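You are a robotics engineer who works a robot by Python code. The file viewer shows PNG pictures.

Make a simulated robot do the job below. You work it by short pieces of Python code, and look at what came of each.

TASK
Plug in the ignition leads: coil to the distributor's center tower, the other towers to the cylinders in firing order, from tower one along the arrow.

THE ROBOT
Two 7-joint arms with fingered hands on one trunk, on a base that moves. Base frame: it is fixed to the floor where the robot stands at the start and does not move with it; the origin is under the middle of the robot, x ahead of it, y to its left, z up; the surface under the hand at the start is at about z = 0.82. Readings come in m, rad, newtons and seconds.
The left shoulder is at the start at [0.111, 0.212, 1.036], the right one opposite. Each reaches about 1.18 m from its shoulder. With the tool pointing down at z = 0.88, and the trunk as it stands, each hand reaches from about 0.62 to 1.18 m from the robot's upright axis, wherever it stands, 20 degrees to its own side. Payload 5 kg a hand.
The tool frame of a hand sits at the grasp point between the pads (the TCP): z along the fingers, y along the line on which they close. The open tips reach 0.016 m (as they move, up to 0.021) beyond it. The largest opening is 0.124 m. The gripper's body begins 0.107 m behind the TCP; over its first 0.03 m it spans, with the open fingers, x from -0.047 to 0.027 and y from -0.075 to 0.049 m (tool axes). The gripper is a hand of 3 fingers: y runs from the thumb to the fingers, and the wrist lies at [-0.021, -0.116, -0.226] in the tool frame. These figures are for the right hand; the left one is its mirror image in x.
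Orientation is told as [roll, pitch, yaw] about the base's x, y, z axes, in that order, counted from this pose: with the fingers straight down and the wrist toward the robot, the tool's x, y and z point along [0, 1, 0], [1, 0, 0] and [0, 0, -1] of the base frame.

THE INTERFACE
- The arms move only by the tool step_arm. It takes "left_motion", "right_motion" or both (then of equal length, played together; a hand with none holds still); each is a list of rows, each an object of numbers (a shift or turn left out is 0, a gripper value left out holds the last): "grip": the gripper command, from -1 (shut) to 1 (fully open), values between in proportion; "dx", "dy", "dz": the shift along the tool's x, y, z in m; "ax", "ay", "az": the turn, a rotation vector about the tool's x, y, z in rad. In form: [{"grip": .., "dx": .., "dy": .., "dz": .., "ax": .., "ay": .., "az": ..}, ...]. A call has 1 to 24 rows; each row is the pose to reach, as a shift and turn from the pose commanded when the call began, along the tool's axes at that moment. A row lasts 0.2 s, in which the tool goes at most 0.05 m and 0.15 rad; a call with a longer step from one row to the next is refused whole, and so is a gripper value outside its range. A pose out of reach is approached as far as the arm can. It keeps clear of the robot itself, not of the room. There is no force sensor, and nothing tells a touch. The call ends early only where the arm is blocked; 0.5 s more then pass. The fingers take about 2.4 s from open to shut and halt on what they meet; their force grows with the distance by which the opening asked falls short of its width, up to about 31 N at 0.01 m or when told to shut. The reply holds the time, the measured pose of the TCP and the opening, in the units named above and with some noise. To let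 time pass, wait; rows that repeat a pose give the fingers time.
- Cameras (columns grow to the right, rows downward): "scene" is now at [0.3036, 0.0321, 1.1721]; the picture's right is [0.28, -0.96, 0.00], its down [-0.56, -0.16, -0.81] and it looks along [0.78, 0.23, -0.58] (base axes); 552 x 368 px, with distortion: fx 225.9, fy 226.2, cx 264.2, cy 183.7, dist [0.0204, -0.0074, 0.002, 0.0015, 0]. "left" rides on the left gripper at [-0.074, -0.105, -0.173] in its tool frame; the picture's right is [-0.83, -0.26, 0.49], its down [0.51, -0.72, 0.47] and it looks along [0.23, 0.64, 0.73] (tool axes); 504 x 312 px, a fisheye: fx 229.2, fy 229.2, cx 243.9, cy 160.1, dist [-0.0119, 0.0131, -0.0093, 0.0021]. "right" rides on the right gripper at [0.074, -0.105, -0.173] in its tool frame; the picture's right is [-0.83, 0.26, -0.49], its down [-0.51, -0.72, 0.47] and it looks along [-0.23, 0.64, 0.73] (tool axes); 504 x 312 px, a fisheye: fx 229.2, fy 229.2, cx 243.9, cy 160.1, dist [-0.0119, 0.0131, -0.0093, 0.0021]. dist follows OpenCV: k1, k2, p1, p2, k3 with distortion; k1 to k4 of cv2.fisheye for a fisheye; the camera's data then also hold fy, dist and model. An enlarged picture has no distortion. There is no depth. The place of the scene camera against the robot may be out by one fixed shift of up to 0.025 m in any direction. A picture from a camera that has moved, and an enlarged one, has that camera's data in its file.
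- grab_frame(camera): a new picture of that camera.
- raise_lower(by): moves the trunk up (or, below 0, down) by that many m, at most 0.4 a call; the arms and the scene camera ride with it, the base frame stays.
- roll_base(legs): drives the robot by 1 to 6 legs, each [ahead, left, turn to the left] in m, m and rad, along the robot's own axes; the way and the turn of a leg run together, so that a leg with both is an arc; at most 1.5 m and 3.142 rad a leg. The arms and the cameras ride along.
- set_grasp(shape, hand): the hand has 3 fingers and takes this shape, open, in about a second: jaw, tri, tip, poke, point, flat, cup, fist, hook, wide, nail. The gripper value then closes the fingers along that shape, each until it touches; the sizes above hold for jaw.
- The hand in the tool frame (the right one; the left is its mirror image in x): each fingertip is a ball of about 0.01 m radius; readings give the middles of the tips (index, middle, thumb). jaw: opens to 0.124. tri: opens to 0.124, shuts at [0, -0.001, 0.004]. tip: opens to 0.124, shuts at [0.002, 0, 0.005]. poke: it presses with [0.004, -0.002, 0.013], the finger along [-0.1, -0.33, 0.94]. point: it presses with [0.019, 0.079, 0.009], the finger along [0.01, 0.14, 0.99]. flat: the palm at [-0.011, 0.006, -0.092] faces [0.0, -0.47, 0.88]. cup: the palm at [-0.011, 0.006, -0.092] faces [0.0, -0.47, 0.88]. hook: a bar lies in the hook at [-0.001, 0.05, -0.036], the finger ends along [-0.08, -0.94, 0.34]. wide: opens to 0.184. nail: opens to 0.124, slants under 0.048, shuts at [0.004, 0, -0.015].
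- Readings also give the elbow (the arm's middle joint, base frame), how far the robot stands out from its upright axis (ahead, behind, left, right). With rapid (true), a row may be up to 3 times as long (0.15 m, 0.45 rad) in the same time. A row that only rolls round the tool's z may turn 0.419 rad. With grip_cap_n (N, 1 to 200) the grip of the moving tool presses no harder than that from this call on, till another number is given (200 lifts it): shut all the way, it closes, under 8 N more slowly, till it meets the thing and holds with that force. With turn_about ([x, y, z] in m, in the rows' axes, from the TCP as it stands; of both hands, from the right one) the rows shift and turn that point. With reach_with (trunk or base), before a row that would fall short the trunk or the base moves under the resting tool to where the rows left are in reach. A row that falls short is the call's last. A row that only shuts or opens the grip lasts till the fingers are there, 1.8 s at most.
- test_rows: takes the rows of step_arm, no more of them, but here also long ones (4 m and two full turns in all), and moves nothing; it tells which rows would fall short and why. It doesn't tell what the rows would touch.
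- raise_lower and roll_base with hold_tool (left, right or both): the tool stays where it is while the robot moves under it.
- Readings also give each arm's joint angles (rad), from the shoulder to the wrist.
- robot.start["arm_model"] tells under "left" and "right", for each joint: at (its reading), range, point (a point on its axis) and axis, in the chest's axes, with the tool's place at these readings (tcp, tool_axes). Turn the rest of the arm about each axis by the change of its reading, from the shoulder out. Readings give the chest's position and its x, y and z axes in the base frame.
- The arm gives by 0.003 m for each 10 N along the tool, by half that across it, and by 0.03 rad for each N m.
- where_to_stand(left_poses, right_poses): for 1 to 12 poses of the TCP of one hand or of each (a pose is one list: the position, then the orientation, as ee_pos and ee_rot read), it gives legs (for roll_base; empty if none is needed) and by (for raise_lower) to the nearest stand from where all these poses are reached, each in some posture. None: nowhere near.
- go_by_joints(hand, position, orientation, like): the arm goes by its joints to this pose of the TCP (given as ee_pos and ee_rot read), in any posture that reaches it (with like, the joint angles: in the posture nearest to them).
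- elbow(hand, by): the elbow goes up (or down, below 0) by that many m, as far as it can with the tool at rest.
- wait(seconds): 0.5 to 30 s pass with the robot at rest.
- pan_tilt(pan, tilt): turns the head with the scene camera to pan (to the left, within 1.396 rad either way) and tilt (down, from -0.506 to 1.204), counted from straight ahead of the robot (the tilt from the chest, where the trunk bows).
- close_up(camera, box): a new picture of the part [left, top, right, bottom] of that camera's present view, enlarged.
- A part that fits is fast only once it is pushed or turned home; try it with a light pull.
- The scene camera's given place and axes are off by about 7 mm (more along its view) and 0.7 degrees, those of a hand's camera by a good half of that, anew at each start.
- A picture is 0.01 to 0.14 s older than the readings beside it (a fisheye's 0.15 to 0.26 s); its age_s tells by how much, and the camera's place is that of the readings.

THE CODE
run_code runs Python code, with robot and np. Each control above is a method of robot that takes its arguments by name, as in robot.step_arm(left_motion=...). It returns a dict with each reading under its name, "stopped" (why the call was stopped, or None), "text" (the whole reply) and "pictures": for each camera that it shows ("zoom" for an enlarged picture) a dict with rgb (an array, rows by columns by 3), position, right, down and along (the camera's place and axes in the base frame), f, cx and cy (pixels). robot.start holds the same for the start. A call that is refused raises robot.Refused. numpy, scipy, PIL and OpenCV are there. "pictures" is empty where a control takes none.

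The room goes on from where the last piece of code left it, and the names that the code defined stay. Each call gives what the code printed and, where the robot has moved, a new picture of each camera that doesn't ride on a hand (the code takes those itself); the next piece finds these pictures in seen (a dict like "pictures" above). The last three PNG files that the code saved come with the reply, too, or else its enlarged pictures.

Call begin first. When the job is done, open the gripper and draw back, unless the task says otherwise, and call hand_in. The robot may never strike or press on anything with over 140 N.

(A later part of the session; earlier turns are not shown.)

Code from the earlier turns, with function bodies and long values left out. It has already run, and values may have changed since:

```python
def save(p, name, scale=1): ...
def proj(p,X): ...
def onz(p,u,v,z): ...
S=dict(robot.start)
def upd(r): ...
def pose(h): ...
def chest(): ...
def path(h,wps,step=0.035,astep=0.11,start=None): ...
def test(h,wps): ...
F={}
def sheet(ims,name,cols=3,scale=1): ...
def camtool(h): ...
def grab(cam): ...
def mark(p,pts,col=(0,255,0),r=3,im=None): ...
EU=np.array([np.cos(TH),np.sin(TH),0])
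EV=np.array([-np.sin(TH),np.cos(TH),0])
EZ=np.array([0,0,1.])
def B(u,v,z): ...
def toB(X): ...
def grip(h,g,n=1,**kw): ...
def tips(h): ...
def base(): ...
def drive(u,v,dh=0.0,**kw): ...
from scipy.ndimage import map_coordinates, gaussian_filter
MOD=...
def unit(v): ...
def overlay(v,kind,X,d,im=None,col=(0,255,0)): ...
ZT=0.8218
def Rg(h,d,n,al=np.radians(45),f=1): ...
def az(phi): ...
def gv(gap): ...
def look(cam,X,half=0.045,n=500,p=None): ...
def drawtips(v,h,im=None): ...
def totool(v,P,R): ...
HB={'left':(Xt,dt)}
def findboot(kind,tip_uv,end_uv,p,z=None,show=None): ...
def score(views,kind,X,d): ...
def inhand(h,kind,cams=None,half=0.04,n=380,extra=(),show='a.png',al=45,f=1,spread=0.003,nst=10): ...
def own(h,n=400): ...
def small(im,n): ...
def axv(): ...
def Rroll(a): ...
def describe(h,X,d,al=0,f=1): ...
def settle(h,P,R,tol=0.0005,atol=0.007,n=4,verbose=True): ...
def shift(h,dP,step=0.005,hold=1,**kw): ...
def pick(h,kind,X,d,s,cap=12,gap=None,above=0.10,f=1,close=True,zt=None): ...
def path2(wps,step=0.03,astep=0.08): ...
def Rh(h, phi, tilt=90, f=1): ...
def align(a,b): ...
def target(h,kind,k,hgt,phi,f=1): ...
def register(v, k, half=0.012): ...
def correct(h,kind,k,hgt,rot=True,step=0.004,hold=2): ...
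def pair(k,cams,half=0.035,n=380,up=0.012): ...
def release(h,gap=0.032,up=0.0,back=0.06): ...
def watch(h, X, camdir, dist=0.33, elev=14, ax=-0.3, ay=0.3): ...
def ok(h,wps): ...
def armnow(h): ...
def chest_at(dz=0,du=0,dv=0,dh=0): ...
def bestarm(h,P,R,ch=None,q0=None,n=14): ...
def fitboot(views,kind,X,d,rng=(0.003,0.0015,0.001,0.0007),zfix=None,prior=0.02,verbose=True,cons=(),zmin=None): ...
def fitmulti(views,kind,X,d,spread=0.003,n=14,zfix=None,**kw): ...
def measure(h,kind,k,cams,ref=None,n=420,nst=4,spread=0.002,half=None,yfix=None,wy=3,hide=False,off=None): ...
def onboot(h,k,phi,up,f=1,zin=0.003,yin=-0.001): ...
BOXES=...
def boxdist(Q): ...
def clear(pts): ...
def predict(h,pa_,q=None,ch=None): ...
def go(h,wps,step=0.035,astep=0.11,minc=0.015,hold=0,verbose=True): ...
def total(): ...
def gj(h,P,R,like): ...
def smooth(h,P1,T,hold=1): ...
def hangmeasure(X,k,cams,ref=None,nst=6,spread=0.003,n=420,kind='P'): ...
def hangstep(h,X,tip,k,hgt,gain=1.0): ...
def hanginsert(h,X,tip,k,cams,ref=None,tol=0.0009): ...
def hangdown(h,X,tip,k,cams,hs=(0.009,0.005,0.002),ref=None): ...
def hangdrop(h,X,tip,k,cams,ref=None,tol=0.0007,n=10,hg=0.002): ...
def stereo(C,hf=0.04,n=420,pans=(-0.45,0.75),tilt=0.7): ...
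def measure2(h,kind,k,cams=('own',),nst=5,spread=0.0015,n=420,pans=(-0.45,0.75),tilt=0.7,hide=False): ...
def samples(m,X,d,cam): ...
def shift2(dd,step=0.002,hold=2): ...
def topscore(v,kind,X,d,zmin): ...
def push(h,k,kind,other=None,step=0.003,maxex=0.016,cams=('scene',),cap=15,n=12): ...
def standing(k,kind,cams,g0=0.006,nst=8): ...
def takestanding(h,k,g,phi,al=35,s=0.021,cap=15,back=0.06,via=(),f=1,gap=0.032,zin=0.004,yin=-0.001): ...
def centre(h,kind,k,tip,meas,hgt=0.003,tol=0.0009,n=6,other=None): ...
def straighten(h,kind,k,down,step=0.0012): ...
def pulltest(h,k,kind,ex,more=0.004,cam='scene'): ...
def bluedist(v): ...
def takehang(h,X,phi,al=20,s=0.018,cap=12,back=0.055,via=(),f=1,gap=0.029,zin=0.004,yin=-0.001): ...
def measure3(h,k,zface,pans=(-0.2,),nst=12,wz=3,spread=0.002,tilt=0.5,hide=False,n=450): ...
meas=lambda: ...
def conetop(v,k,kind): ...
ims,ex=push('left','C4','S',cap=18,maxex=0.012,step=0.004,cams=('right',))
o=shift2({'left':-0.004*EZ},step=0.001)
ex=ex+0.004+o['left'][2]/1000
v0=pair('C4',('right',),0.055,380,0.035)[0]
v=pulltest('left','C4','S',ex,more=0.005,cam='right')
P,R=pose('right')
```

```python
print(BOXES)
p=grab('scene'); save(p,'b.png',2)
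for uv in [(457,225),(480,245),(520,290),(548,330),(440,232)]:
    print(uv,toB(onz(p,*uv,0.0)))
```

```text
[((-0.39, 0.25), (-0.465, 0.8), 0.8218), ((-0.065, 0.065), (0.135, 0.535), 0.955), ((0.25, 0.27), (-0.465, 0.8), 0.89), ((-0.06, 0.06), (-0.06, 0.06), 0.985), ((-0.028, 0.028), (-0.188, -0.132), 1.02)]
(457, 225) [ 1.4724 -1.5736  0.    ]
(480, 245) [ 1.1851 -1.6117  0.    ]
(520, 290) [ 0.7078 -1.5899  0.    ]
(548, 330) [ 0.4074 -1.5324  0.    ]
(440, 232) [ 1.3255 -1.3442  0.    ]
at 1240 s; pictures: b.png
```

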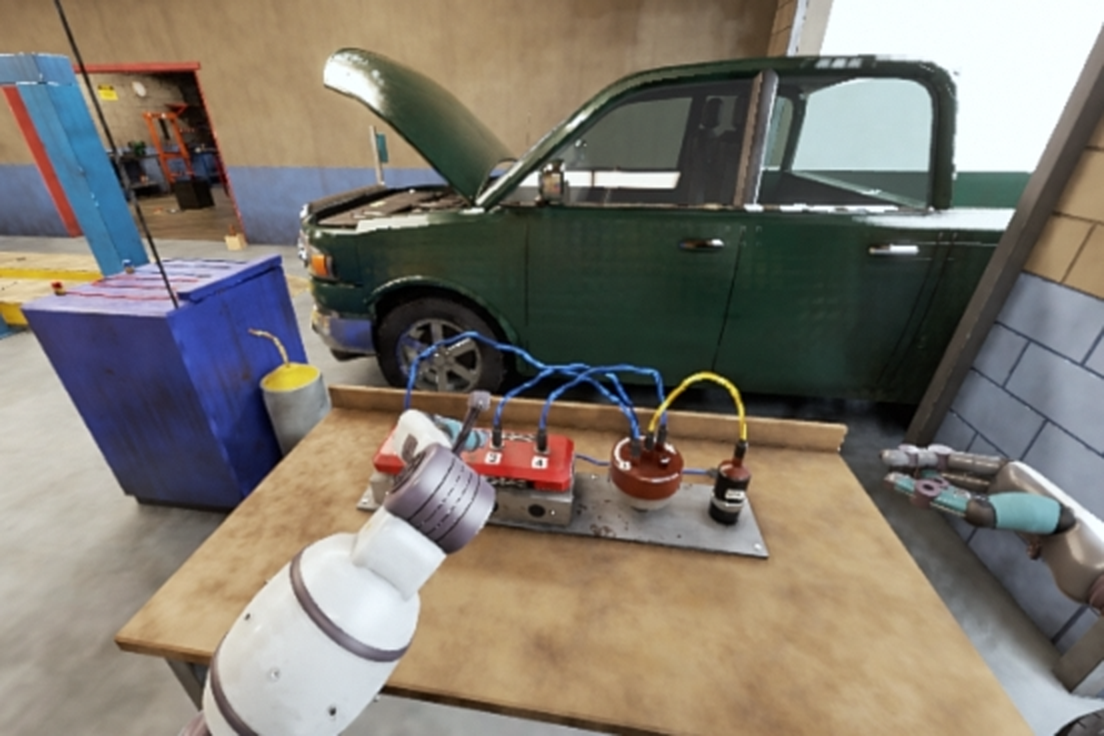

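```python
P,R=pose('left')
go('left',[(B(-0.20,0.50,1.27),Rh('left',-20,45))],step=0.035)
P,R=pose('right'); go('right',[(B(-0.15,-0.2,1.28),Rg('right',-EZ,az(60),np.radians(40)))],step=0.035)
drive(-0.82,-0.27,0)
r=upd(robot.raise_lower(by=-0.13)); print(r['stopped'],toB(pose('left')[0]),toB(pose('right')[0]))
upd(robot.pan_tilt(pan=0.0,tilt=0.5)); upd(robot.wait(seconds=0.6))
ib=look('scene',B(0.125,-0.2,0.83),0.12,700)
sheet([ib],'a.png',1)
```

```text
left at [-0.1984  0.4971  1.2718] err [ 1.6 -2.9  1.8] gap 0.0343 clear 0.265 q [ 0.85  0.7  -0.08  2.23  0.27 -1.91  1.68]
right at [-0.1516 -0.202   1.2826] err [-1.6 -2.   2.6] gap 0.0287 clear 0.419 q [ 1.36  1.27 -0.9   2.02  1.09 -0.9   1.63]
base [-0.8239 -0.277  -0.006 ]
None [-0.1373  0.114   1.1435] [-0.092  -0.5869  1.1533]
at 1251 s; pictures: scene, a.png
```

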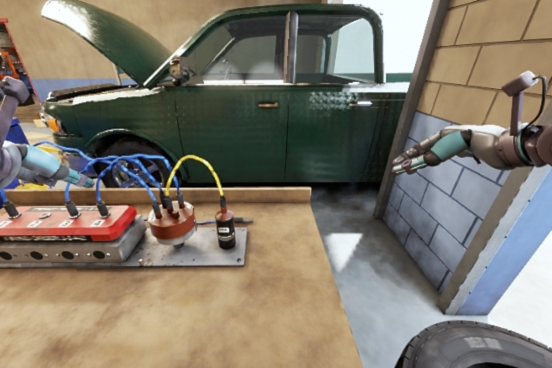

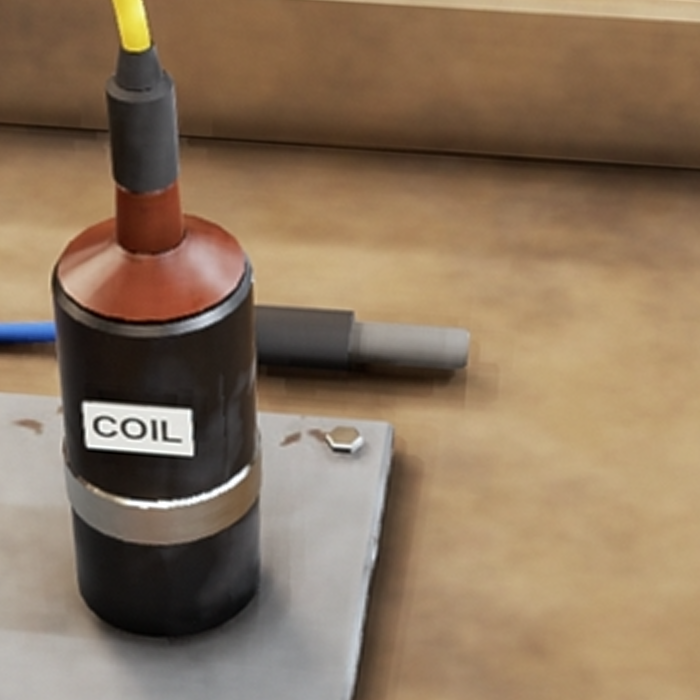

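```python
sh=[]
Xb,db=findboot('S',(470,348),(205,334),ib,show=sh)
sheet(sh,'a.png',1)
print(toB(Xb+db*0.0395))
dh=unit([db[0],db[1],0])
Rp=Rg('right',dh,-EZ,np.radians(-45))
Xp=Xb-dh*0.012; Xp[2]=ZT+0.0125
Pp=Xp-Rp@np.array([0.002,-0.001,0.004])
cp,cR=camtool('right')
print('wrist',toB(Pp+Rp@[-0.021,-0.116,-0.226]),'cam',toB(Pp+Rp@cp),'thumbbase',toB(Pp+Rp@[0,-0.065,-0.1]))
wq=[(Pp+0.12*EZ+dh*0.12,Rp),(Pp+0.04*EZ+0.02*dh,Rp),(Pp,Rp)]
print(test('right',wq)); print(predict('right',path('right',wq)))
def Rd(phi): return Rg('right',-az(phi),-EZ,np.radians(-45))
wd=wq+[(B(0.12,-0.33,0.85),Rd(85)),(B(0.06,-0.38,0.85),Rd(50)),(B(-0.04,-0.385,0.84),Rd(15))]
print(test('right',wd)); print(predict('right',path('right',wd)))
for ph in (0,15,30,45):
  for dv in (0,-0.15):
    Rl=Rh('left',ph,0); 
    print(ph,dv,bestarm('left',B(-0.03,-0.38,0.836),Rl,chest_at(dv=dv),q0=[1.5,0.8,-1,1.8,0.5,-1.5,2.0]))
```

```text
fit n 42 inl 38 med 0.09 mm
boot [ 0.1268 -0.2005  0.8323] az -89.4
[ 0.1272 -0.24    0.8323]
wrist [ 0.0136 -0.3686  0.9807] cam [ 0.0235 -0.2639  1.0104] thumbbase [ 0.0635 -0.2641  0.9064]
every row is in reach
right fingertips at the last pose, as now bent (base frame): [[1.076, -0.046, 0.835], [1.063, -0.106, 0.869], [1.029, -0.063, 0.835]]
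(0.06575710824277677, np.float64(0.00014813571351907724), array([ 1.4173,  0.2793, -0.8344,  1.1923,  0.9838, -0.7702,  0.7863]))
every row is in reach
right fingertips at the last pose, as now bent (base frame): [[0.96, -0.306, 0.839], [0.899, -0.308, 0.872], [0.933, -0.265, 0.839]]
(-0.01190805460401527, np.float64(0.00014813571351907724), array([ 0.9549,  0.2927, -0.6647,  1.9423, -0.3983, -1.7092,  2.0897]))
0 0 ((0.12379636621113897, array([-0.27, -0.12,  1.14]), array([ 1.96, -0.04, -1.71,  1.06,  1.24, -1.97,  2.66])), (0.15076651369660615, array([-0.29, -0.2 ,  1.29]), array([ 2.32, -0.24, -2.42,  1.06,  1.98, -1.53,  2.65])))
0 -0.15 ((0.12611962660053827, array([-0.28, -0.12,  1.14]), array([ 1.95,  0.27, -1.68,  1.36,  1.18, -1.98,  2.65])), (0.15076535412439812, array([-0.28, -0.22,  1.32]), array([ 2.38,  0.05, -2.41,  1.36,  1.81, -1.46,  2.69])))
15 0 ((0.1261063663637358, array([-0.27, -0.15,  1.15]), array([ 1.99, -0.1 , -1.77,  0.92,  1.43, -1.98,  2.84])), (0.1261063663637358, array([-0.27, -0.15,  1.15]), array([ 1.99, -0.1 , -1.77,  0.92,  1.43, -1.98,  2.84])))
15 -0.15 ((0.1262182615545765, array([-0.27, -0.14,  1.16]), array([ 2.  ,  0.22, -1.76,  1.24,  1.38, -1.97,  2.85])), (0.1507670329115915, array([-0.27, -0.23,  1.31]), array([ 2.34,  0.02, -2.41,  1.24,  1.95, -1.54,  2.81])))
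30 0 ((0.15059328086007367, array([-0.28, -0.19,  1.21]), array([ 2.14, -0.21, -2.21,  0.78,  2.  , -1.81,  2.97])), (0.15059328086007367, array([-0.28, -0.19,  1.21]), array([ 2.14, -0.21, -2.21,  0.78,  2.  , -1.81,  2.97])))
30 -0.15 None
45 0 None
45 -0.15 None
at 1251 s; pictures: scene, a.png
```

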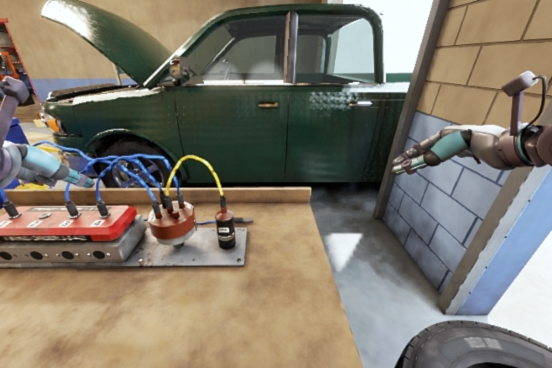

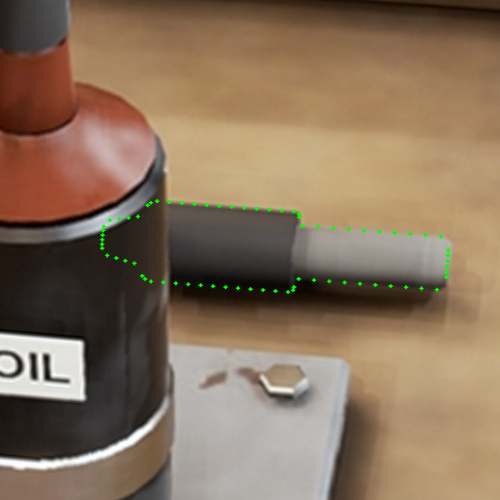

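```python
q0=[0.9549,0.2927,-0.6647,1.9423,-0.3983,-1.7092,2.0897]
for du,dv,dz in [(0,0,0),(0,0,0.1),(0,0.15,0),(0,0.15,0.1),(-0.07,0.15,0.1),(0,0.3,0.1)]:
    ch=chest_at(dz=dz,du=du,dv=dv); print('--',du,dv,dz)
    for P_,R_,q_ in [(Pp,Rp,[1.4173,0.2793,-0.8344,1.1923,0.9838,-0.7702,0.7863]),(B(-0.06,-0.39,0.84),Rd(10),q0),(B(-0.13,-0.36,0.84),Rd(-10),q0)]:
        b=bestarm('right',P_,R_,ch,q0=q_)
        print('  ',None if b is None else (round(b[0][0],3),b[0][2],round(b[1][0],3),b[1][2]))
```

```text
-- 0 0 0
   (0.066, array([ 1.42,  0.28, -0.83,  1.19,  0.98, -0.77,  0.79]), 0.082, array([ 2.12,  0.32, -2.19,  1.19,  1.67, -0.05,  1.22]))
   (-0.015, array([ 0.94,  0.27, -0.67,  1.96, -0.46, -1.79,  2.13]), 0.087, array([ 1.59,  0.6 , -1.49,  1.96,  0.2 , -1.89,  2.87]))
   (-0.006, array([ 0.79, -0.04, -0.59,  1.94, -0.95, -1.96,  2.1 ]), -0.006, array([ 0.79, -0.04, -0.59,  1.94, -0.95, -1.96,  2.1 ]))
-- 0 0 0.1
   (0.082, array([ 1.31,  0.2 , -0.87,  0.93,  1.13, -0.61,  0.55]), 0.082, array([ 1.77,  0.27, -1.98,  0.93,  2.33, -0.12,  0.33]))
   (0.042, array([ 0.79,  0.28, -0.71,  1.79, -0.49, -1.61,  2.27]), 0.087, array([ 1.38,  0.55, -1.51,  1.79,  0.08, -1.75,  2.9 ]))
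   (0.041, array([ 0.76,  0.12, -0.75,  1.76, -0.72, -1.95,  2.43]), 0.041, array([ 0.76,  0.12, -0.75,  1.76, -0.72, -1.95,  2.43]))
-- 0 0.15 0
   (0.06, array([ 1.38,  0.47, -0.77,  1.23,  1.22, -0.79,  0.57]), 0.082, array([ 2.01,  0.58, -1.98,  1.23,  2.27, -0.2 ,  0.35]))
   (0.009, array([ 0.84,  0.5 , -0.48,  2.04, -0.27, -1.65,  2.09]), 0.087, array([ 1.69,  0.9 , -1.61,  2.04,  0.26, -1.66,  2.9 ]))
   (0.0, array([ 0.8 ,  0.29, -0.52,  2.08, -0.63, -1.98,  2.17]), 0.0, array([ 0.8 ,  0.29, -0.52,  2.08, -0.63, -1.98,  2.17]))
-- 0 0.15 0.1
   (0.082, array([ 1.27,  0.38, -0.8 ,  0.98,  1.36, -0.67,  0.31]), 0.082, array([ 1.74,  0.48, -1.89,  0.97,  2.66, -0.24, -0.14]))
   (0.059, array([ 0.71,  0.5 , -0.55,  1.86, -0.33, -1.47,  2.23]), 0.087, array([ 1.4 ,  0.83, -1.53,  1.86,  0.11, -1.55,  2.9 ]))
   (0.051, array([ 0.68,  0.34, -0.6 ,  1.9 , -0.57, -1.84,  2.39]), 0.059, array([ 0.77,  0.45, -0.75,  1.9 , -0.43, -1.91,  2.53]))
-- -0.07 0.15 0.1
   (0.082, array([ 1.45,  0.18, -0.71,  0.47,  1.54, -0.71, -0.07]), 0.082, array([ 1.67,  0.25, -1.77,  0.47,  2.74, -0.51, -0.3 ]))
   (0.065, array([ 0.83,  0.44, -0.56,  1.68, -0.31, -1.4 ,  2.21]), 0.087, array([ 1.48,  0.75, -1.56,  1.68,  0.17, -1.45,  2.87]))
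   (0.058, array([ 0.79,  0.29, -0.58,  1.73, -0.55, -1.77,  2.38]), 0.087, array([ 1.23,  0.6 , -1.26,  1.73,  0.04, -1.91,  2.92]))
-- 0 0.3 0.1
   (0.082, array([ 1.28,  0.49, -0.7 ,  0.86,  1.6 , -0.78,  0.01]), 0.082, array([ 1.66,  0.62, -1.73,  0.86,  2.7 , -0.46, -0.34]))
   (0.079, array([ 0.63,  0.69, -0.39,  1.83, -0.15, -1.28,  2.2 ]), 0.087, array([ 1.41,  1.06, -1.55,  1.83,  0.12, -1.29,  2.88]))
   (0.068, array([ 0.59,  0.55, -0.42,  1.93, -0.39, -1.68,  2.37]), 0.087, array([ 1.07,  0.92, -1.15,  1.93,  0.04, -1.77,  2.92]))
at 1251 s; pictures: none, as the robot has not moved
```

```python
upd(robot.raise_lower(by=0.10)); drive(-0.81,-0.13,0)
print(toB(pose('left')[0]),toB(pose('right')[0]))
grip('right',gv(0.036))
go('right',[(B(0.05,-0.40,1.08),Rp),(Pp+0.10*EZ+dh*0.10,Rp),(Pp+0.035*EZ+0.015*dh,Rp)],step=0.03,hold=1)
upd(robot.wait(seconds=0.6))
vs=[look('scene',Xb,0.08,500),look('right',Xb,0.06,500)]
sheet([mark(v,[Xp],(255,0,255),2,overlay(v,'S',Xb,db)) for v in vs],'a.png',2); print(tips('right'))
```

```text
base [-0.8119 -0.1264 -0.013 ]
[-0.1241  0.2592  1.2431] [-0.0774 -0.4398  1.2514]
right at [ 0.1267 -0.2078  0.8719] err [-1.1 -0.1  1.2] gap 0.0344 clear 0.117 q [ 1.12  0.35 -0.58  1.06  1.2  -0.81  0.34]
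[[ 0.0014  0.0277  0.0051]
 [-0.0118 -0.0046 -0.0566]
 [-0.0002 -0.0291  0.0029]]
at 1261 s; pictures: scene, a.png
```

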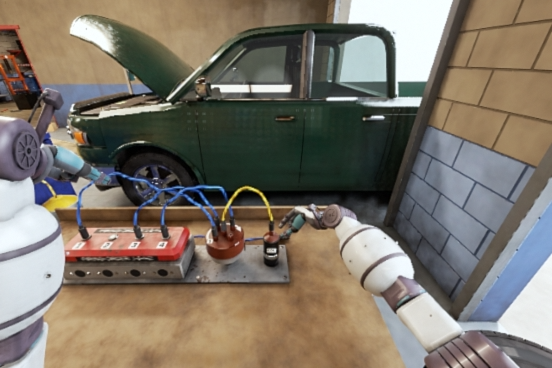

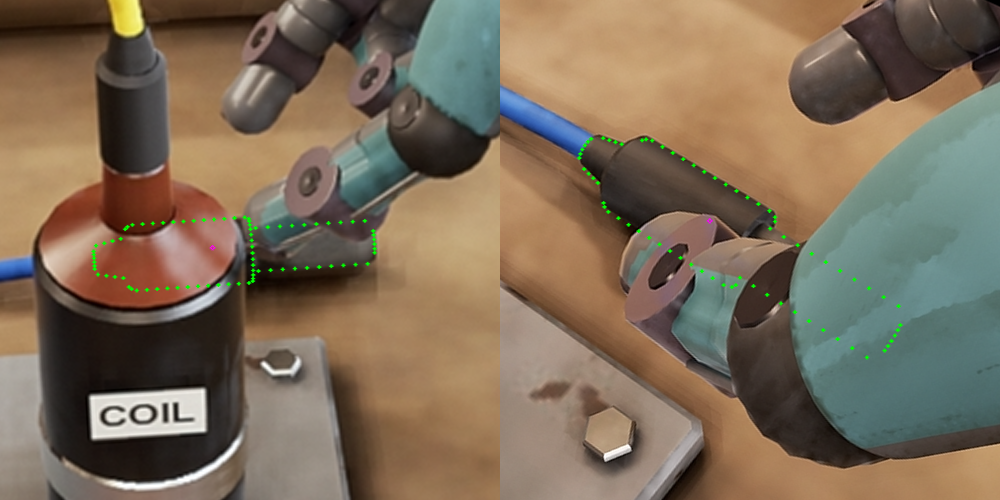

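```python
grip('right',gv(0.032))
Pq=Pp-0.0007*EZ-dh*0.003
go('right',[(Pq+0.012*EZ+0.003*dh,Rp)],step=0.008,hold=1); settle('right',Pq+0.012*EZ+0.003*dh,Rp,tol=0.0009,n=2)
shift('right',Pq-pose('right')[0],step=0.003,hold=2)
print('err',((toB(pose('right')[0])-toB(Pq))*1000).round(1))
grip('right',-1,3,grip_cap_n=10); print(S['right_finger_gap'],tips('right').ravel())
Pm,Rm=pose('right'); HB['right']=(Rm.T@(Xb-Pm),Rm.T@db)
upd(robot.wait(seconds=0.5))
vs=[look('scene',Xb,0.08,500),look('right',Xb,0.06,500)]
sheet([overlay(v,'S',Xb,db) for v in vs],'a.png',2)
```

```text
right at [ 0.1285 -0.1928  0.846 ] err [ 0.8 -0.1 -1. ] gap 0.033 clear 0.093 q [ 1.11  0.31 -0.58  1.    1.2  -0.78  0.3 ]
right settled [np.float64(1.3), np.float64(1.7)] err [ 0.9 -0.1  1. ] 0.004 gap 0.033 elbow [-0.42 -0.47  1.01]
err [-1.5 -1.3  0.8]
0.0165 [ 0.002   0.0174  0.0053 -0.0111 -0.0042 -0.0686  0.0002 -0.0194  0.0029]
at 1269 s; pictures: scene, a.png
```

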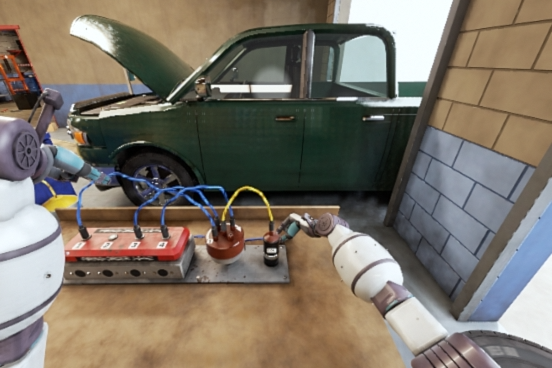

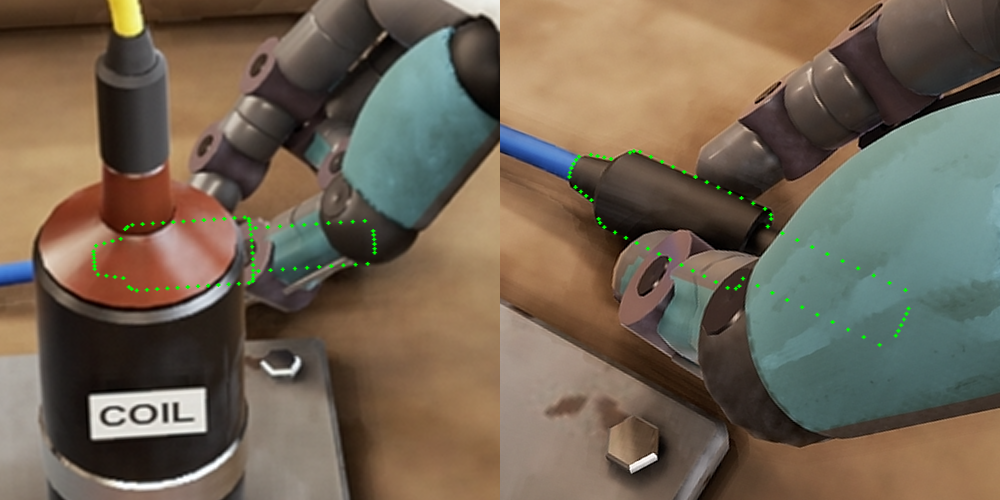

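```python
P,R=pose('right'); zz=P[2]+0.005
go('right',[(P+0.005*EZ,R),(B(0.13,-0.33,zz),Rd(88))],step=0.012,hold=1)
upd(robot.wait(seconds=0.5))
P,R=pose('right'); X=P+R@HB['right'][0]; d=R@HB['right'][1]
vs=[look('scene',B(0.1,-0.25,0.85),0.2,600),look('right',X,0.06,600)]
sheet([overlay(v,'S',X,d) for v in vs],'a.png',2)
```

```text
right at [ 0.1295 -0.3291  0.8409] err [-0.5  0.9  0.9] gap 0.0195 clear 0.087 q [ 1.1   0.43 -0.5   0.94  1.34 -0.83  0.12]
at 1273 s; pictures: scene, a.png
```

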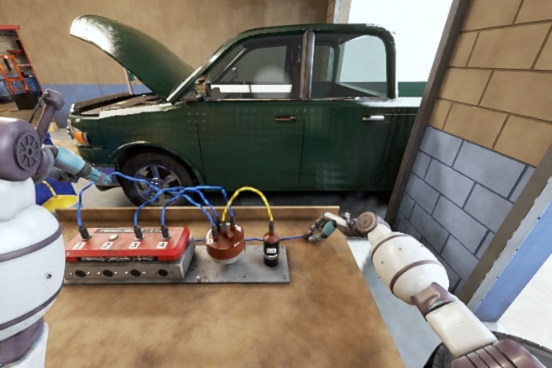

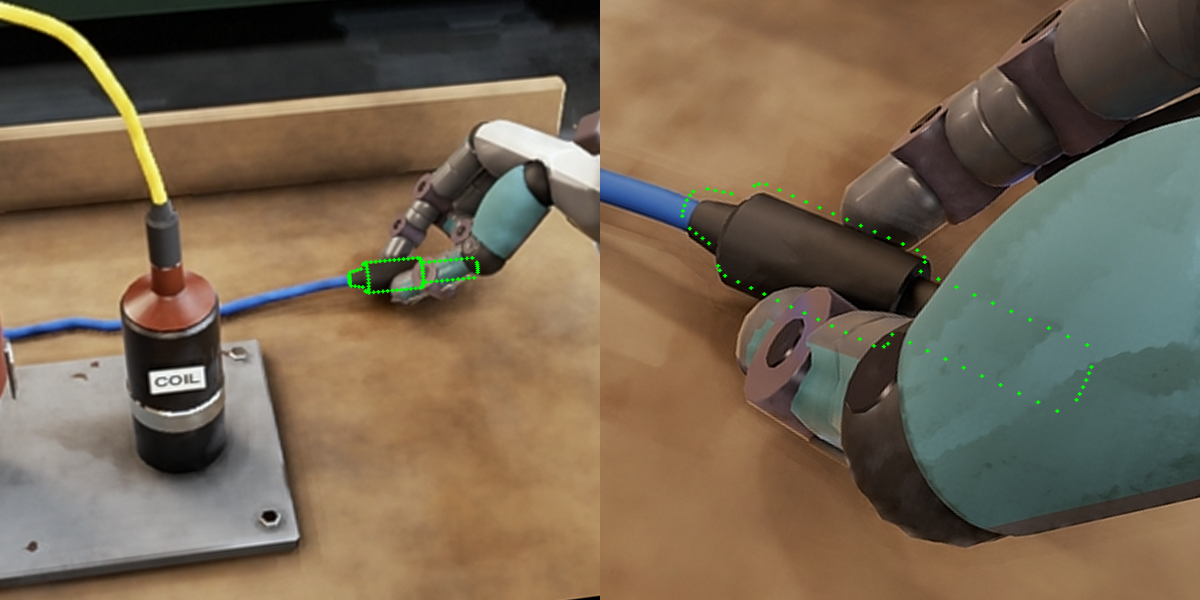

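```python
wd=[(B(0.125,-0.385,zz),Rd(75)),(B(0.07,-0.405,zz),Rd(50)),(B(-0.02,-0.405,zz),Rd(22)),(B(-0.09,-0.385,zz),Rd(2)),(B(-0.135,-0.355,zz),Rd(-14))]
print(test('right',wd)); print(predict('right',path('right',wd)))
go('right',wd[:3],step=0.012,astep=0.06,hold=1)
upd(robot.wait(seconds=0.5))
P,R=pose('right'); X=P+R@HB['right'][0]; d=R@HB['right'][1]
vs=[look('scene',B(0.05,-0.28,0.85),0.2,600),look('right',X,0.08,600)]
sheet([overlay(v,'S',X,d) for v in vs],'a.png',2)
```

```text
every row is in reach
right fingertips at the last pose, as now bent (base frame): [[0.849, -0.305, 0.836], [0.787, -0.285, 0.877], [0.847, -0.268, 0.837]]
(0.040343014272378755, np.float64(0.00019762015963660783), array([ 0.4224, -0.0628, -0.2563,  1.8727, -0.9601, -1.589 ,  2.117 ]))
right at [-0.0204 -0.4044  0.8386] err [-0.4  0.6 -1.4] gap 0.0154 clear 0.040 q [ 0.52  0.25 -0.18  1.8  -0.3  -1.15  1.72]
at 1280 s; pictures: scene, a.png
```

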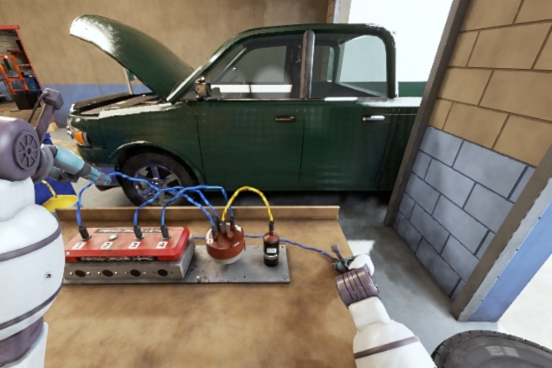

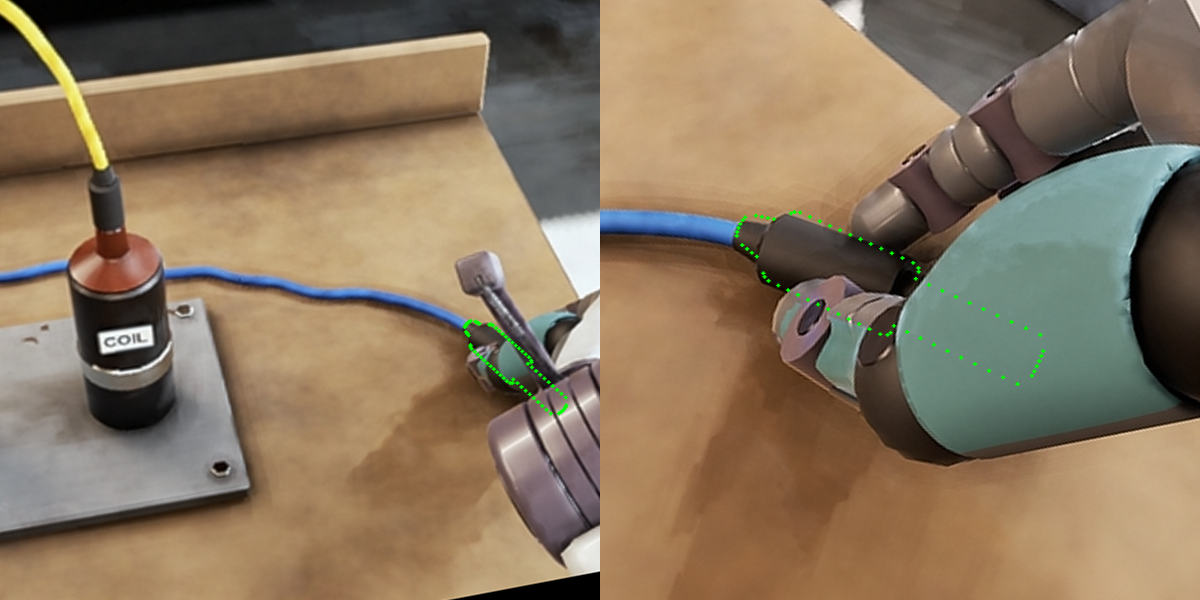

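```python
go('right',wd[3:]+[(B(-0.135,-0.33,zz),Rd(-20))],step=0.012,astep=0.06,hold=1)
P,R=pose('right'); shift('right',[0,0,zz-0.005-P[2]],step=0.002,hold=2)
P,R=pose('right'); X=P+R@HB['right'][0]; d=R@HB['right'][1]
v0=look('right',X,0.08,500)
grip('right',gv(0.036),2)
P,R=pose('right'); go('right',[(P+0.04*EZ,R),(P+0.16*EZ-0.03*EV,Rd(10))],step=0.02)
go('right',[(B(-0.1,-0.58,1.15),Rg('right',-EZ,az(50),np.radians(40)))],step=0.035)
upd(robot.wait(seconds=0.5))
ib=look('scene',X,0.1,600)
sheet([overlay(v0,'S',X,d),overlay(ib,'S',X,d),look('scene',B(0.0,-0.25,0.85),0.22,600)],'a.png',3)
```

```text
right at [-0.1364 -0.3299  0.8404] err [-1.4  0.1  0.4] gap 0.0153 clear 0.039 q [ 0.54  0.07 -0.46  1.81 -0.87 -1.86  2.33]
right at [-0.1349 -0.3607  0.9949] err [ 0.2 -1.9  0.3] gap 0.0354 clear 0.123 q [ 0.56  0.3  -0.36  2.22 -0.45 -1.75  1.85]
right at [-0.1014 -0.5804  1.1468] err [-1.4 -0.4 -3.2] gap 0.0354 clear 0.295 q [ 0.56  0.78  0.27  2.02  0.86 -1.26  1.17]
at 1294 s; pictures: scene, a.png
```

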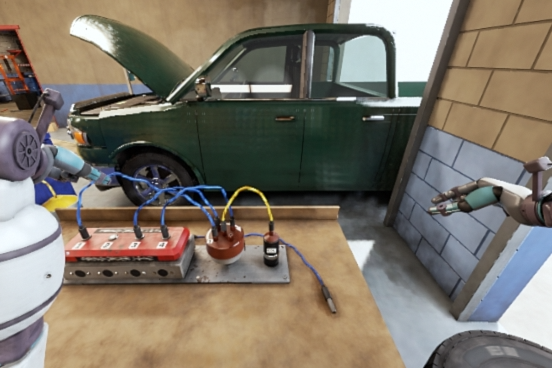

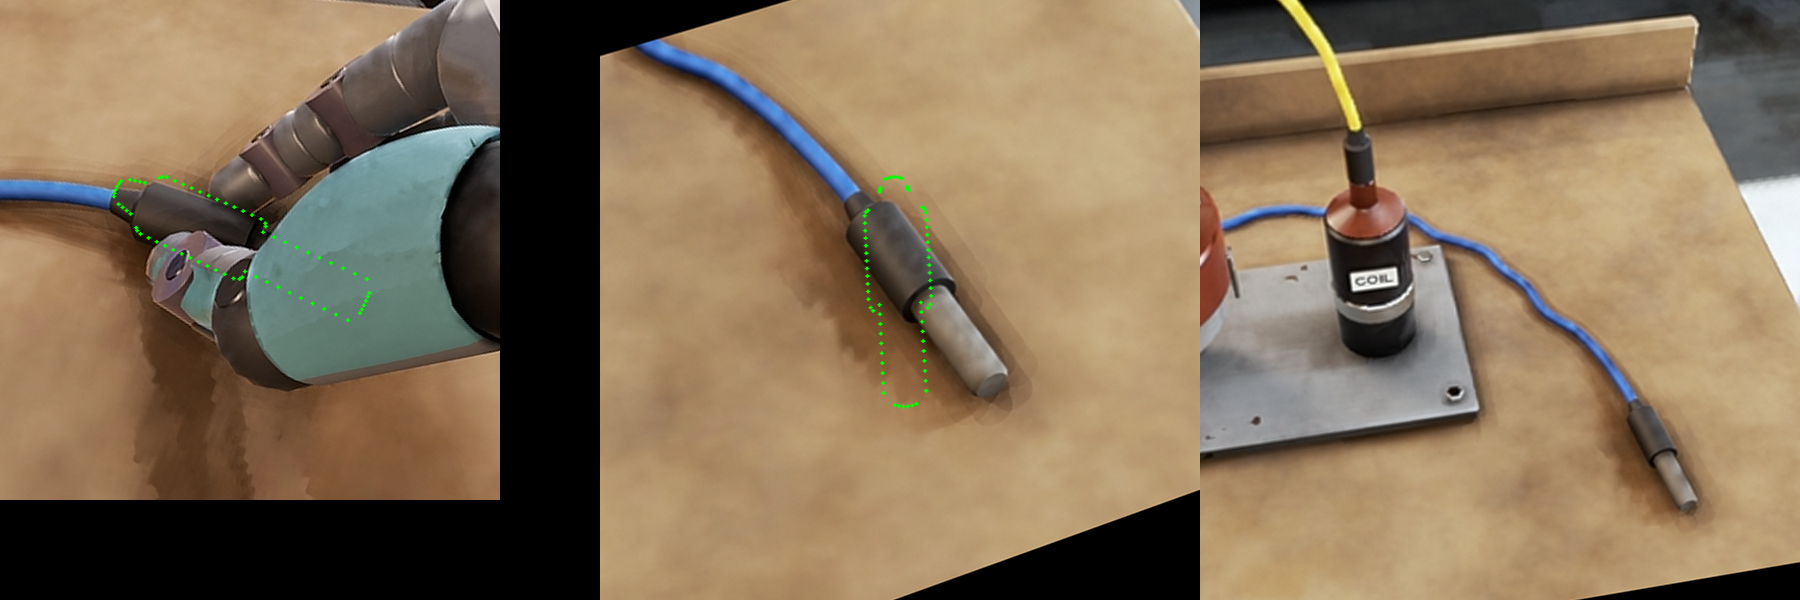

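```python
sh=[]
Xb,db=findboot('S',(392,385),(256,198),ib,show=sh); sheet(sh,'a.png',1)
dh=unit([db[0],db[1],0]); Rl=Rg('left',dh,-EZ,0.0,1); Pl=Xb-db*0.021; Pl[2]=ZT+0.0142
print(toB(Pl),base(),chest()[0])
for du,dv,dz in [(0,0,0),(0,-0.15,0),(0,-0.3,0),(0,-0.15,-0.1),(0,-0.3,-0.1),(-0.08,-0.3,0),(0,-0.42,0)]:
    ch=chest_at(dz=dz,du=du,dv=dv); print('--',du,dv,dz)
    for P_ in (Pl,Pl+0.12*EZ):
        b=bestarm('left',P_,Rl,ch,q0=[1.5,0.5,-1.2,1.5,0.7,-1.7,2.3])
        print('  ',None if b is None else (round(b[0][0],3),b[0][1],b[0][2],round(b[1][0],3),b[1][2]))
```

```text
fit n 72 inl 69 med 0.10 mm
boot [-0.1486 -0.3331  0.8323] az -172.1
[-0.1278 -0.3302  0.836 ] [-0.8119 -0.1264 -0.013 ] [ 0.1635 -0.2368  1.3228]
-- 0 0 0
   (0.151, array([-0.32, -0.06,  1.18]), array([ 1.61, -0.23, -1.74,  0.9 ,  1.24, -1.95,  2.89]), 0.151, array([ 1.83, -0.32, -2.18,  0.9 ,  1.74, -1.7 ,  2.91]))
   (0.212, array([-0.3 , -0.05,  1.28]), array([ 1.85, -0.2 , -1.81,  1.05,  1.52, -1.98,  2.96]), 0.212, array([ 1.85, -0.2 , -1.81,  1.05,  1.52, -1.98,  2.96]))
-- 0 -0.15 0
   (0.147, array([-0.3 , -0.05,  1.18]), array([ 1.62,  0.11, -1.73,  1.3 ,  1.23, -1.96,  2.96]), 0.147, array([ 1.62,  0.11, -1.73,  1.3 ,  1.23, -1.96,  2.96]))
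   None
-- 0 -0.3 0
   (0.151, array([-0.33, -0.06,  1.17]), array([ 1.58,  0.4 , -1.66,  1.53,  1.12, -1.97,  2.88]), 0.151, array([ 1.65,  0.39, -1.76,  1.53,  1.19, -1.91,  2.91]))
   (0.215, array([-0.31, -0.05,  1.28]), array([ 1.85,  0.43, -1.78,  1.64,  1.37, -1.98,  2.93]), 0.215, array([ 1.85,  0.43, -1.78,  1.64,  1.37, -1.98,  2.93]))
-- 0 -0.15 -0.1
   None
   (0.233, array([-0.29, -0.09,  1.39]), array([ 2.4 ,  0.02, -2.18,  1.52,  1.96, -1.69,  2.97]), 0.233, array([ 2.4 ,  0.02, -2.18,  1.52,  1.96, -1.69,  2.97]))
-- 0 -0.3 -0.1
   (0.141, array([-0.29, -0.05,  1.17]), array([ 1.9 ,  0.44, -1.77,  1.69,  1.36, -1.98,  2.97]), 0.141, array([ 1.9 ,  0.44, -1.77,  1.69,  1.36, -1.98,  2.97]))
   (0.211, array([-0.29, -0.05,  1.28]), array([ 2.17,  0.44, -1.86,  1.74,  1.59, -1.97,  2.97]), 0.211, array([ 2.17,  0.44, -1.86,  1.74,  1.59, -1.97,  2.97]))
-- -0.08 -0.3 0
   (0.151, array([-0.4 , -0.11,  1.15]), array([ 1.55,  0.31, -1.56,  1.27,  0.99, -1.96,  2.67]), 0.151, array([ 2.01,  0.11, -2.4 ,  1.27,  1.72, -1.44,  2.78]))
   (0.232, array([-0.38, -0.09,  1.27]), array([ 1.82,  0.35, -1.73,  1.39,  1.28, -1.97,  2.74]), 0.233, array([ 2.24,  0.1 , -2.46,  1.39,  1.89, -1.45,  2.73]))
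-- 0 -0.42 0
   (0.151, array([-0.38, -0.09,  1.16]), array([ 1.51,  0.62, -1.56,  1.63,  0.99, -1.97,  2.73]), 0.151, array([ 2.08,  0.39, -2.42,  1.63,  1.55, -1.41,  2.91]))
   (0.227, array([-0.36, -0.08,  1.28]), array([ 1.83,  0.65, -1.75,  1.74,  1.26, -1.97,  2.8 ]), 0.233, array([ 2.28,  0.43, -2.41,  1.74,  1.65, -1.49,  2.86]))
at 1294 s; pictures: a.png
```

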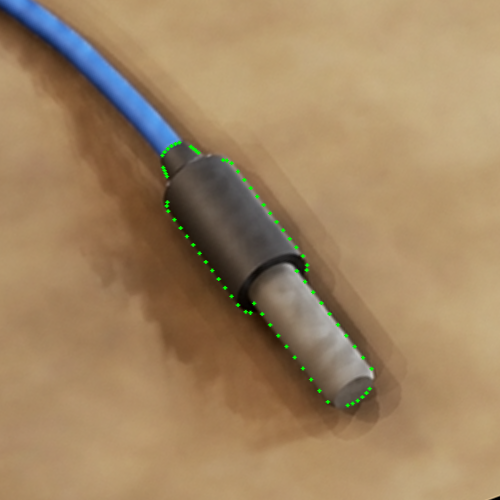

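```python
for du,dv,dz in [(-0.11,-0.37,0),(-0.14,-0.37,-0.05),(-0.11,-0.45,0),(-0.15,-0.45,0),(-0.15,-0.3,0)]:
    ch=chest_at(dz=dz,du=du,dv=dv); print('--',du,dv,dz)
    for P_ in (Pl,Pl+0.12*EZ):
        b=bestarm('left',P_,Rl,ch,q0=[1.7,0.4,-1.8,1.3,1.2,-1.7,2.5])
        print('  ',None if b is None else (round(b[0][0],3),b[0][1],b[0][2],round(b[1][0],3),b[1][2]))
upd(robot.pan_tilt(pan=-1.3,tilt=0.8)); upd(robot.wait(seconds=0.5)); p=grab('scene')
pts=[B(u,v,0) for u in(-1.3,-0.9,-0.5,-0.1) for v in(-0.6,-0.9,-1.2)]
save({'rgb':mark(p,pts,(255,0,255),2)},'a.png',2)
upd(robot.pan_tilt(pan=0.0,tilt=0.5))
print([k for k in S.keys()]); print([ (k,S[k]) for k in S if 'stands' in k])
```

```text
-- -0.11 -0.37 0
   (0.151, array([-0.42, -0.15,  1.22]), array([ 1.71,  0.37, -1.82,  1.23,  1.18, -1.78,  2.63]), 0.151, array([ 2.  ,  0.2 , -2.4 ,  1.23,  1.66, -1.43,  2.68]))
   (0.233, array([-0.42, -0.12,  1.28]), array([ 1.84,  0.43, -1.77,  1.35,  1.25, -1.91,  2.62]), 0.233, array([ 2.21,  0.22, -2.43,  1.35,  1.78, -1.48,  2.65]))
-- -0.14 -0.37 -0.05
   (0.151, array([-0.43, -0.15,  1.19]), array([ 1.81,  0.37, -1.79,  1.21,  1.2 , -1.82,  2.58]), 0.151, array([ 2.13,  0.17, -2.46,  1.21,  1.77, -1.42,  2.62]))
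   (0.233, array([-0.43, -0.13,  1.25]), array([ 1.94,  0.41, -1.74,  1.3 ,  1.27, -1.96,  2.56]), 0.233, array([ 2.3 ,  0.22, -2.41,  1.3 ,  1.81, -1.53,  2.58]))
-- -0.11 -0.45 0
   (0.151, array([-0.44, -0.17,  1.23]), array([ 1.72,  0.49, -1.84,  1.28,  1.16, -1.73,  2.57]), 0.151, array([ 2.02,  0.32, -2.43,  1.28,  1.61, -1.39,  2.64]))
   (0.233, array([-0.44, -0.15,  1.29]), array([ 1.86,  0.55, -1.79,  1.4 ,  1.22, -1.87,  2.55]), 0.233, array([ 2.23,  0.34, -2.47,  1.4 ,  1.72, -1.44,  2.6 ]))
-- -0.15 -0.45 0
   (0.151, array([-0.47, -0.2 ,  1.22]), array([ 1.72,  0.42, -1.83,  1.11,  1.16, -1.7 ,  2.48]), 0.151, array([ 1.98,  0.27, -2.43,  1.11,  1.65, -1.39,  2.53]))
   (0.233, array([-0.47, -0.18,  1.29]), array([ 1.86,  0.48, -1.79,  1.24,  1.21, -1.84,  2.47]), 0.233, array([ 2.19,  0.28, -2.48,  1.24,  1.76, -1.44,  2.5 ]))
-- -0.15 -0.3 0
   (0.151, array([-0.44, -0.17,  1.21]), array([ 1.7 ,  0.18, -1.81,  0.97,  1.19, -1.77,  2.56]), 0.151, array([ 1.93,  0.04, -2.39,  0.97,  1.74, -1.48,  2.59]))
   (0.233, array([-0.44, -0.14,  1.28]), array([ 1.83,  0.24, -1.76,  1.11,  1.26, -1.91,  2.57]), 0.233, array([ 2.14,  0.06, -2.43,  1.11,  1.86, -1.52,  2.57]))
['stopped', 'text', 'time', 'left_ee_pos', 'left_ee_rot', 'left_finger_gap', 'left_shape', 'left_fingertips', 'left_joint angles', 'left_elbow', 'right_ee_pos', 'right_ee_rot', 'right_finger_gap', 'right_shape', 'right_fingertips', 'right_joint angles', 'right_elbow', 'trunk travel left (down, up)', 'robot x, y, heading', 'stands out', 'chest position', 'chest axes', 'head pan, tilt', 'pictures', 'arm_model', "right joints allow a turn about the tool's z of", "left joints allow a turn about the tool's z of", 'right hand out of reach, approached as far as the arm can', 'stopped in row 4 (left hand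)', 'left hand out of reach, approached as far as the arm can', 'the right hand was carried 0.05 m aside']
[('stands out', [0.751, 0.26, 0.476, 0.64])]
at 1298 s; pictures: scene, a.png
```

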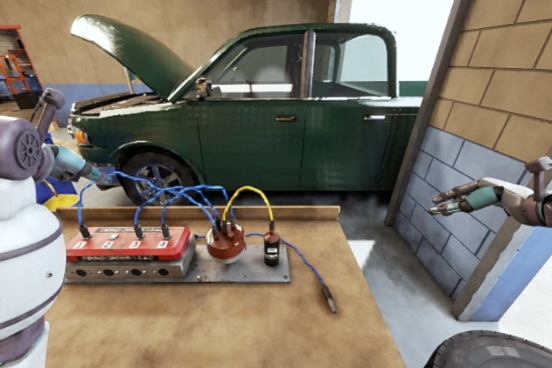

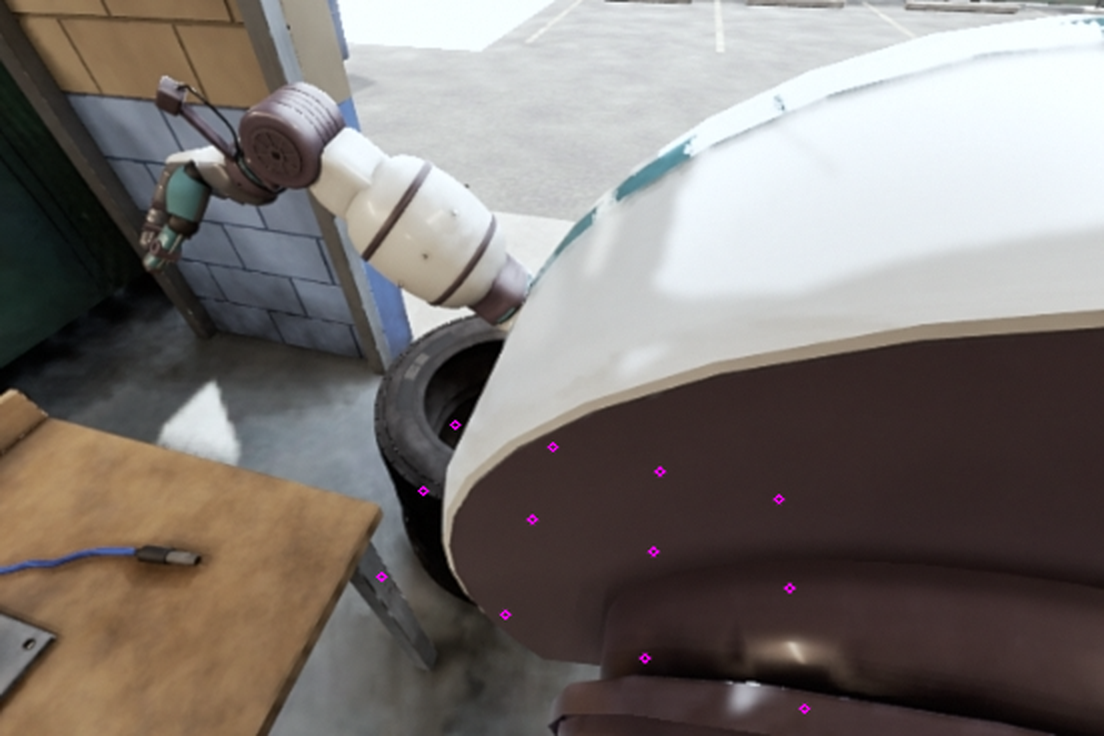

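```python
for uv in [(470,600),(420,540),(440,575)]: print(toB(onz(p,uv[0]/2,uv[1]/2,0.0)))
for du,dv,dz in [(-0.06,0,0),(-0.06,0,-0.08),(-0.10,-0.08,0),(-0.10,-0.08,-0.08),(-0.13,-0.12,-0.08),(-0.16,-0.12,-0.12),(-0.1,-0.14,0)]:
    ch=chest_at(dz=dz,du=du,dv=dv); print('--',du,dv,dz)
    for P_ in (Pl,Pl+0.12*EZ):
        b=bestarm('left',P_,Rl,ch,q0=[1.7,0.0,-1.9,1.0,1.3,-1.7,2.6])
        print('  ',None if b is None else (round(b[0][0],3),b[0][1],b[0][2],round(b[1][0],3),b[1][2]))
```

```text
[-0.3898 -0.6077  0.    ]
[-0.1688 -0.7337  0.    ]
[-0.2753 -0.6499  0.    ]
-- -0.06 0 0
   (0.151, array([-0.4 , -0.12,  1.2 ]), array([ 1.65, -0.37, -1.88,  0.56,  1.34, -1.84,  2.68]), 0.151, array([ 1.65, -0.37, -1.88,  0.56,  1.34, -1.84,  2.68]))
   (0.23, array([-0.37, -0.08,  1.27]), array([ 1.82, -0.28, -1.8 ,  0.79,  1.43, -1.97,  2.76]), 0.233, array([ 1.94, -0.32, -2.08,  0.79,  1.73, -1.84,  2.76]))
-- -0.06 0 -0.08
   (0.151, array([-0.36, -0.08,  1.16]), array([ 1.84, -0.27, -1.8 ,  0.82,  1.39, -1.95,  2.8 ]), 0.151, array([ 1.96, -0.31, -2.07,  0.82,  1.7 , -1.81,  2.81]))
   (0.222, array([-0.35, -0.07,  1.26]), array([ 2.07, -0.25, -1.88,  0.92,  1.65, -1.98,  2.82]), 0.233, array([ 2.2 , -0.31, -2.15,  0.92,  1.94, -1.83,  2.78]))
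-- -0.1 -0.08 0
   (0.151, array([-0.41, -0.14,  1.2 ]), array([ 1.68, -0.22, -1.89,  0.68,  1.34, -1.81,  2.65]), 0.151, array([ 1.84, -0.31, -2.37,  0.68,  1.85, -1.62,  2.65]))
   (0.233, array([-0.39, -0.1 ,  1.28]), array([ 1.84, -0.14, -1.82,  0.87,  1.41, -1.94,  2.7 ]), 0.233, array([ 2.1 , -0.3 , -2.46,  0.87,  2.09, -1.61,  2.64]))
-- -0.1 -0.08 -0.08
   (0.151, array([-0.38, -0.09,  1.17]), array([ 1.86, -0.13, -1.82,  0.91,  1.38, -1.92,  2.75]), 0.151, array([ 2.13, -0.3 , -2.46,  0.91,  2.06, -1.58,  2.7 ]))
   (0.228, array([-0.37, -0.08,  1.26]), array([ 2.05, -0.1 , -1.85,  1.  ,  1.56, -1.98,  2.76]), 0.233, array([ 2.35, -0.3 , -2.48,  1.  ,  2.21, -1.62,  2.64]))
-- -0.13 -0.12 -0.08
   (0.151, array([-0.4 , -0.11,  1.17]), array([ 1.87, -0.08, -1.83,  0.88,  1.36, -1.89,  2.67]), 0.151, array([ 2.09, -0.22, -2.39,  0.88,  1.95, -1.61,  2.65]))
   (0.233, array([-0.4 , -0.1 ,  1.25]), array([ 2.04, -0.05, -1.83,  0.97,  1.49, -1.98,  2.68]), 0.233, array([ 2.32, -0.24, -2.48,  0.97,  2.15, -1.63,  2.59]))
-- -0.16 -0.12 -0.12
   (0.151, array([-0.43, -0.13,  1.15]), array([ 1.94, -0.11, -1.81,  0.8 ,  1.36, -1.92,  2.6 ]), 0.151, array([ 2.18, -0.26, -2.48,  0.8 ,  2.06, -1.62,  2.56]))
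   (0.233, array([-0.42, -0.12,  1.24]), array([ 2.13, -0.09, -1.87,  0.86,  1.54, -1.98,  2.59]), 0.233, array([ 2.13, -0.09, -1.87,  0.86,  1.54, -1.98,  2.59]))
-- -0.1 -0.14 0
   (0.151, array([-0.39, -0.12,  1.21]), array([ 1.71, -0.06, -1.89,  0.88,  1.34, -1.8 ,  2.71]), 0.151, array([ 1.93, -0.21, -2.45,  0.88,  1.92, -1.52,  2.69]))
   (0.233, array([-0.38, -0.09,  1.28]), array([ 1.85, -0.  , -1.82,  1.04,  1.41, -1.93,  2.74]), 0.233, array([ 2.15, -0.19, -2.46,  1.04,  2.05, -1.55,  2.68]))
at 1298 s; pictures: none, as the robot has not moved
```

```python
drive(-0.92,-0.13,0); drive(-0.92,-0.255,0)
r=upd(robot.raise_lower(by=-0.03)); print(toB(pose('left')[0]),toB(pose('right')[0]),toB(S['right_elbow']),S['left_joint angles'])
upd(robot.set_grasp(shape='tri',hand='left')); grip('left',gv(0.035))
wq=[(B(-0.22,-0.05,1.25),Rh('left',-25,15)),(B(-0.17,-0.28,1.12),Rh('left',-15,0)),(Pl+0.10*EZ,Rl),(Pl,Rl)]
print(test('left',wq)); 
for i in range(1,5): print(predict('left',path('left',wq[:i])))
```

```text
base [-0.9142 -0.1295 -0.005 ]
base [-0.9188 -0.2549 -0.007 ]
[-0.2372  0.1308  1.2123] [-0.2149 -0.7093  1.1178] [-0.7657 -0.8138  0.9663] [1.065, 0.11, 0.272, 2.3, -0.229, -1.979, 0.97]
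left hand would fall short: row 1, 2, 3, 4 (row 1: joint 2, 6 at its end (1 is at the shoulder); short by 0.034 m and 0.105 rad; another posture of the arm reaches the last pose; with reach_with the robot looks for a place from which the rows are in reach)
left fingertips at the last pose, as now bent (base frame): [[0.844, -0.233, 0.831], [0.821, -0.241, 0.831], [0.855, -0.289, 0.833]]
(0.11579503487529938, np.float64(0.04257617505684099), array([ 1.288 , -0.3714,  0.0929,  2.0389, -1.0491, -1.9771,  0.4462]))
(0.11579503487529938, np.float64(0.11112286072734463), array([ 1.1076, -0.3714, -0.2935,  1.651 , -0.9837, -1.9771,  1.0454]))
(0.11579503487529938, np.float64(0.11112286072734463), array([ 1.1926, -0.3714, -0.28  ,  1.0749, -0.7079, -1.9771,  1.8162]))
(0.11579503487529938, np.float64(0.11112286072734463), array([ 1.2699, -0.3714, -0.3321,  0.7636, -0.5423, -1.9771,  2.0304]))
at 1307 s; pictures: scene
```

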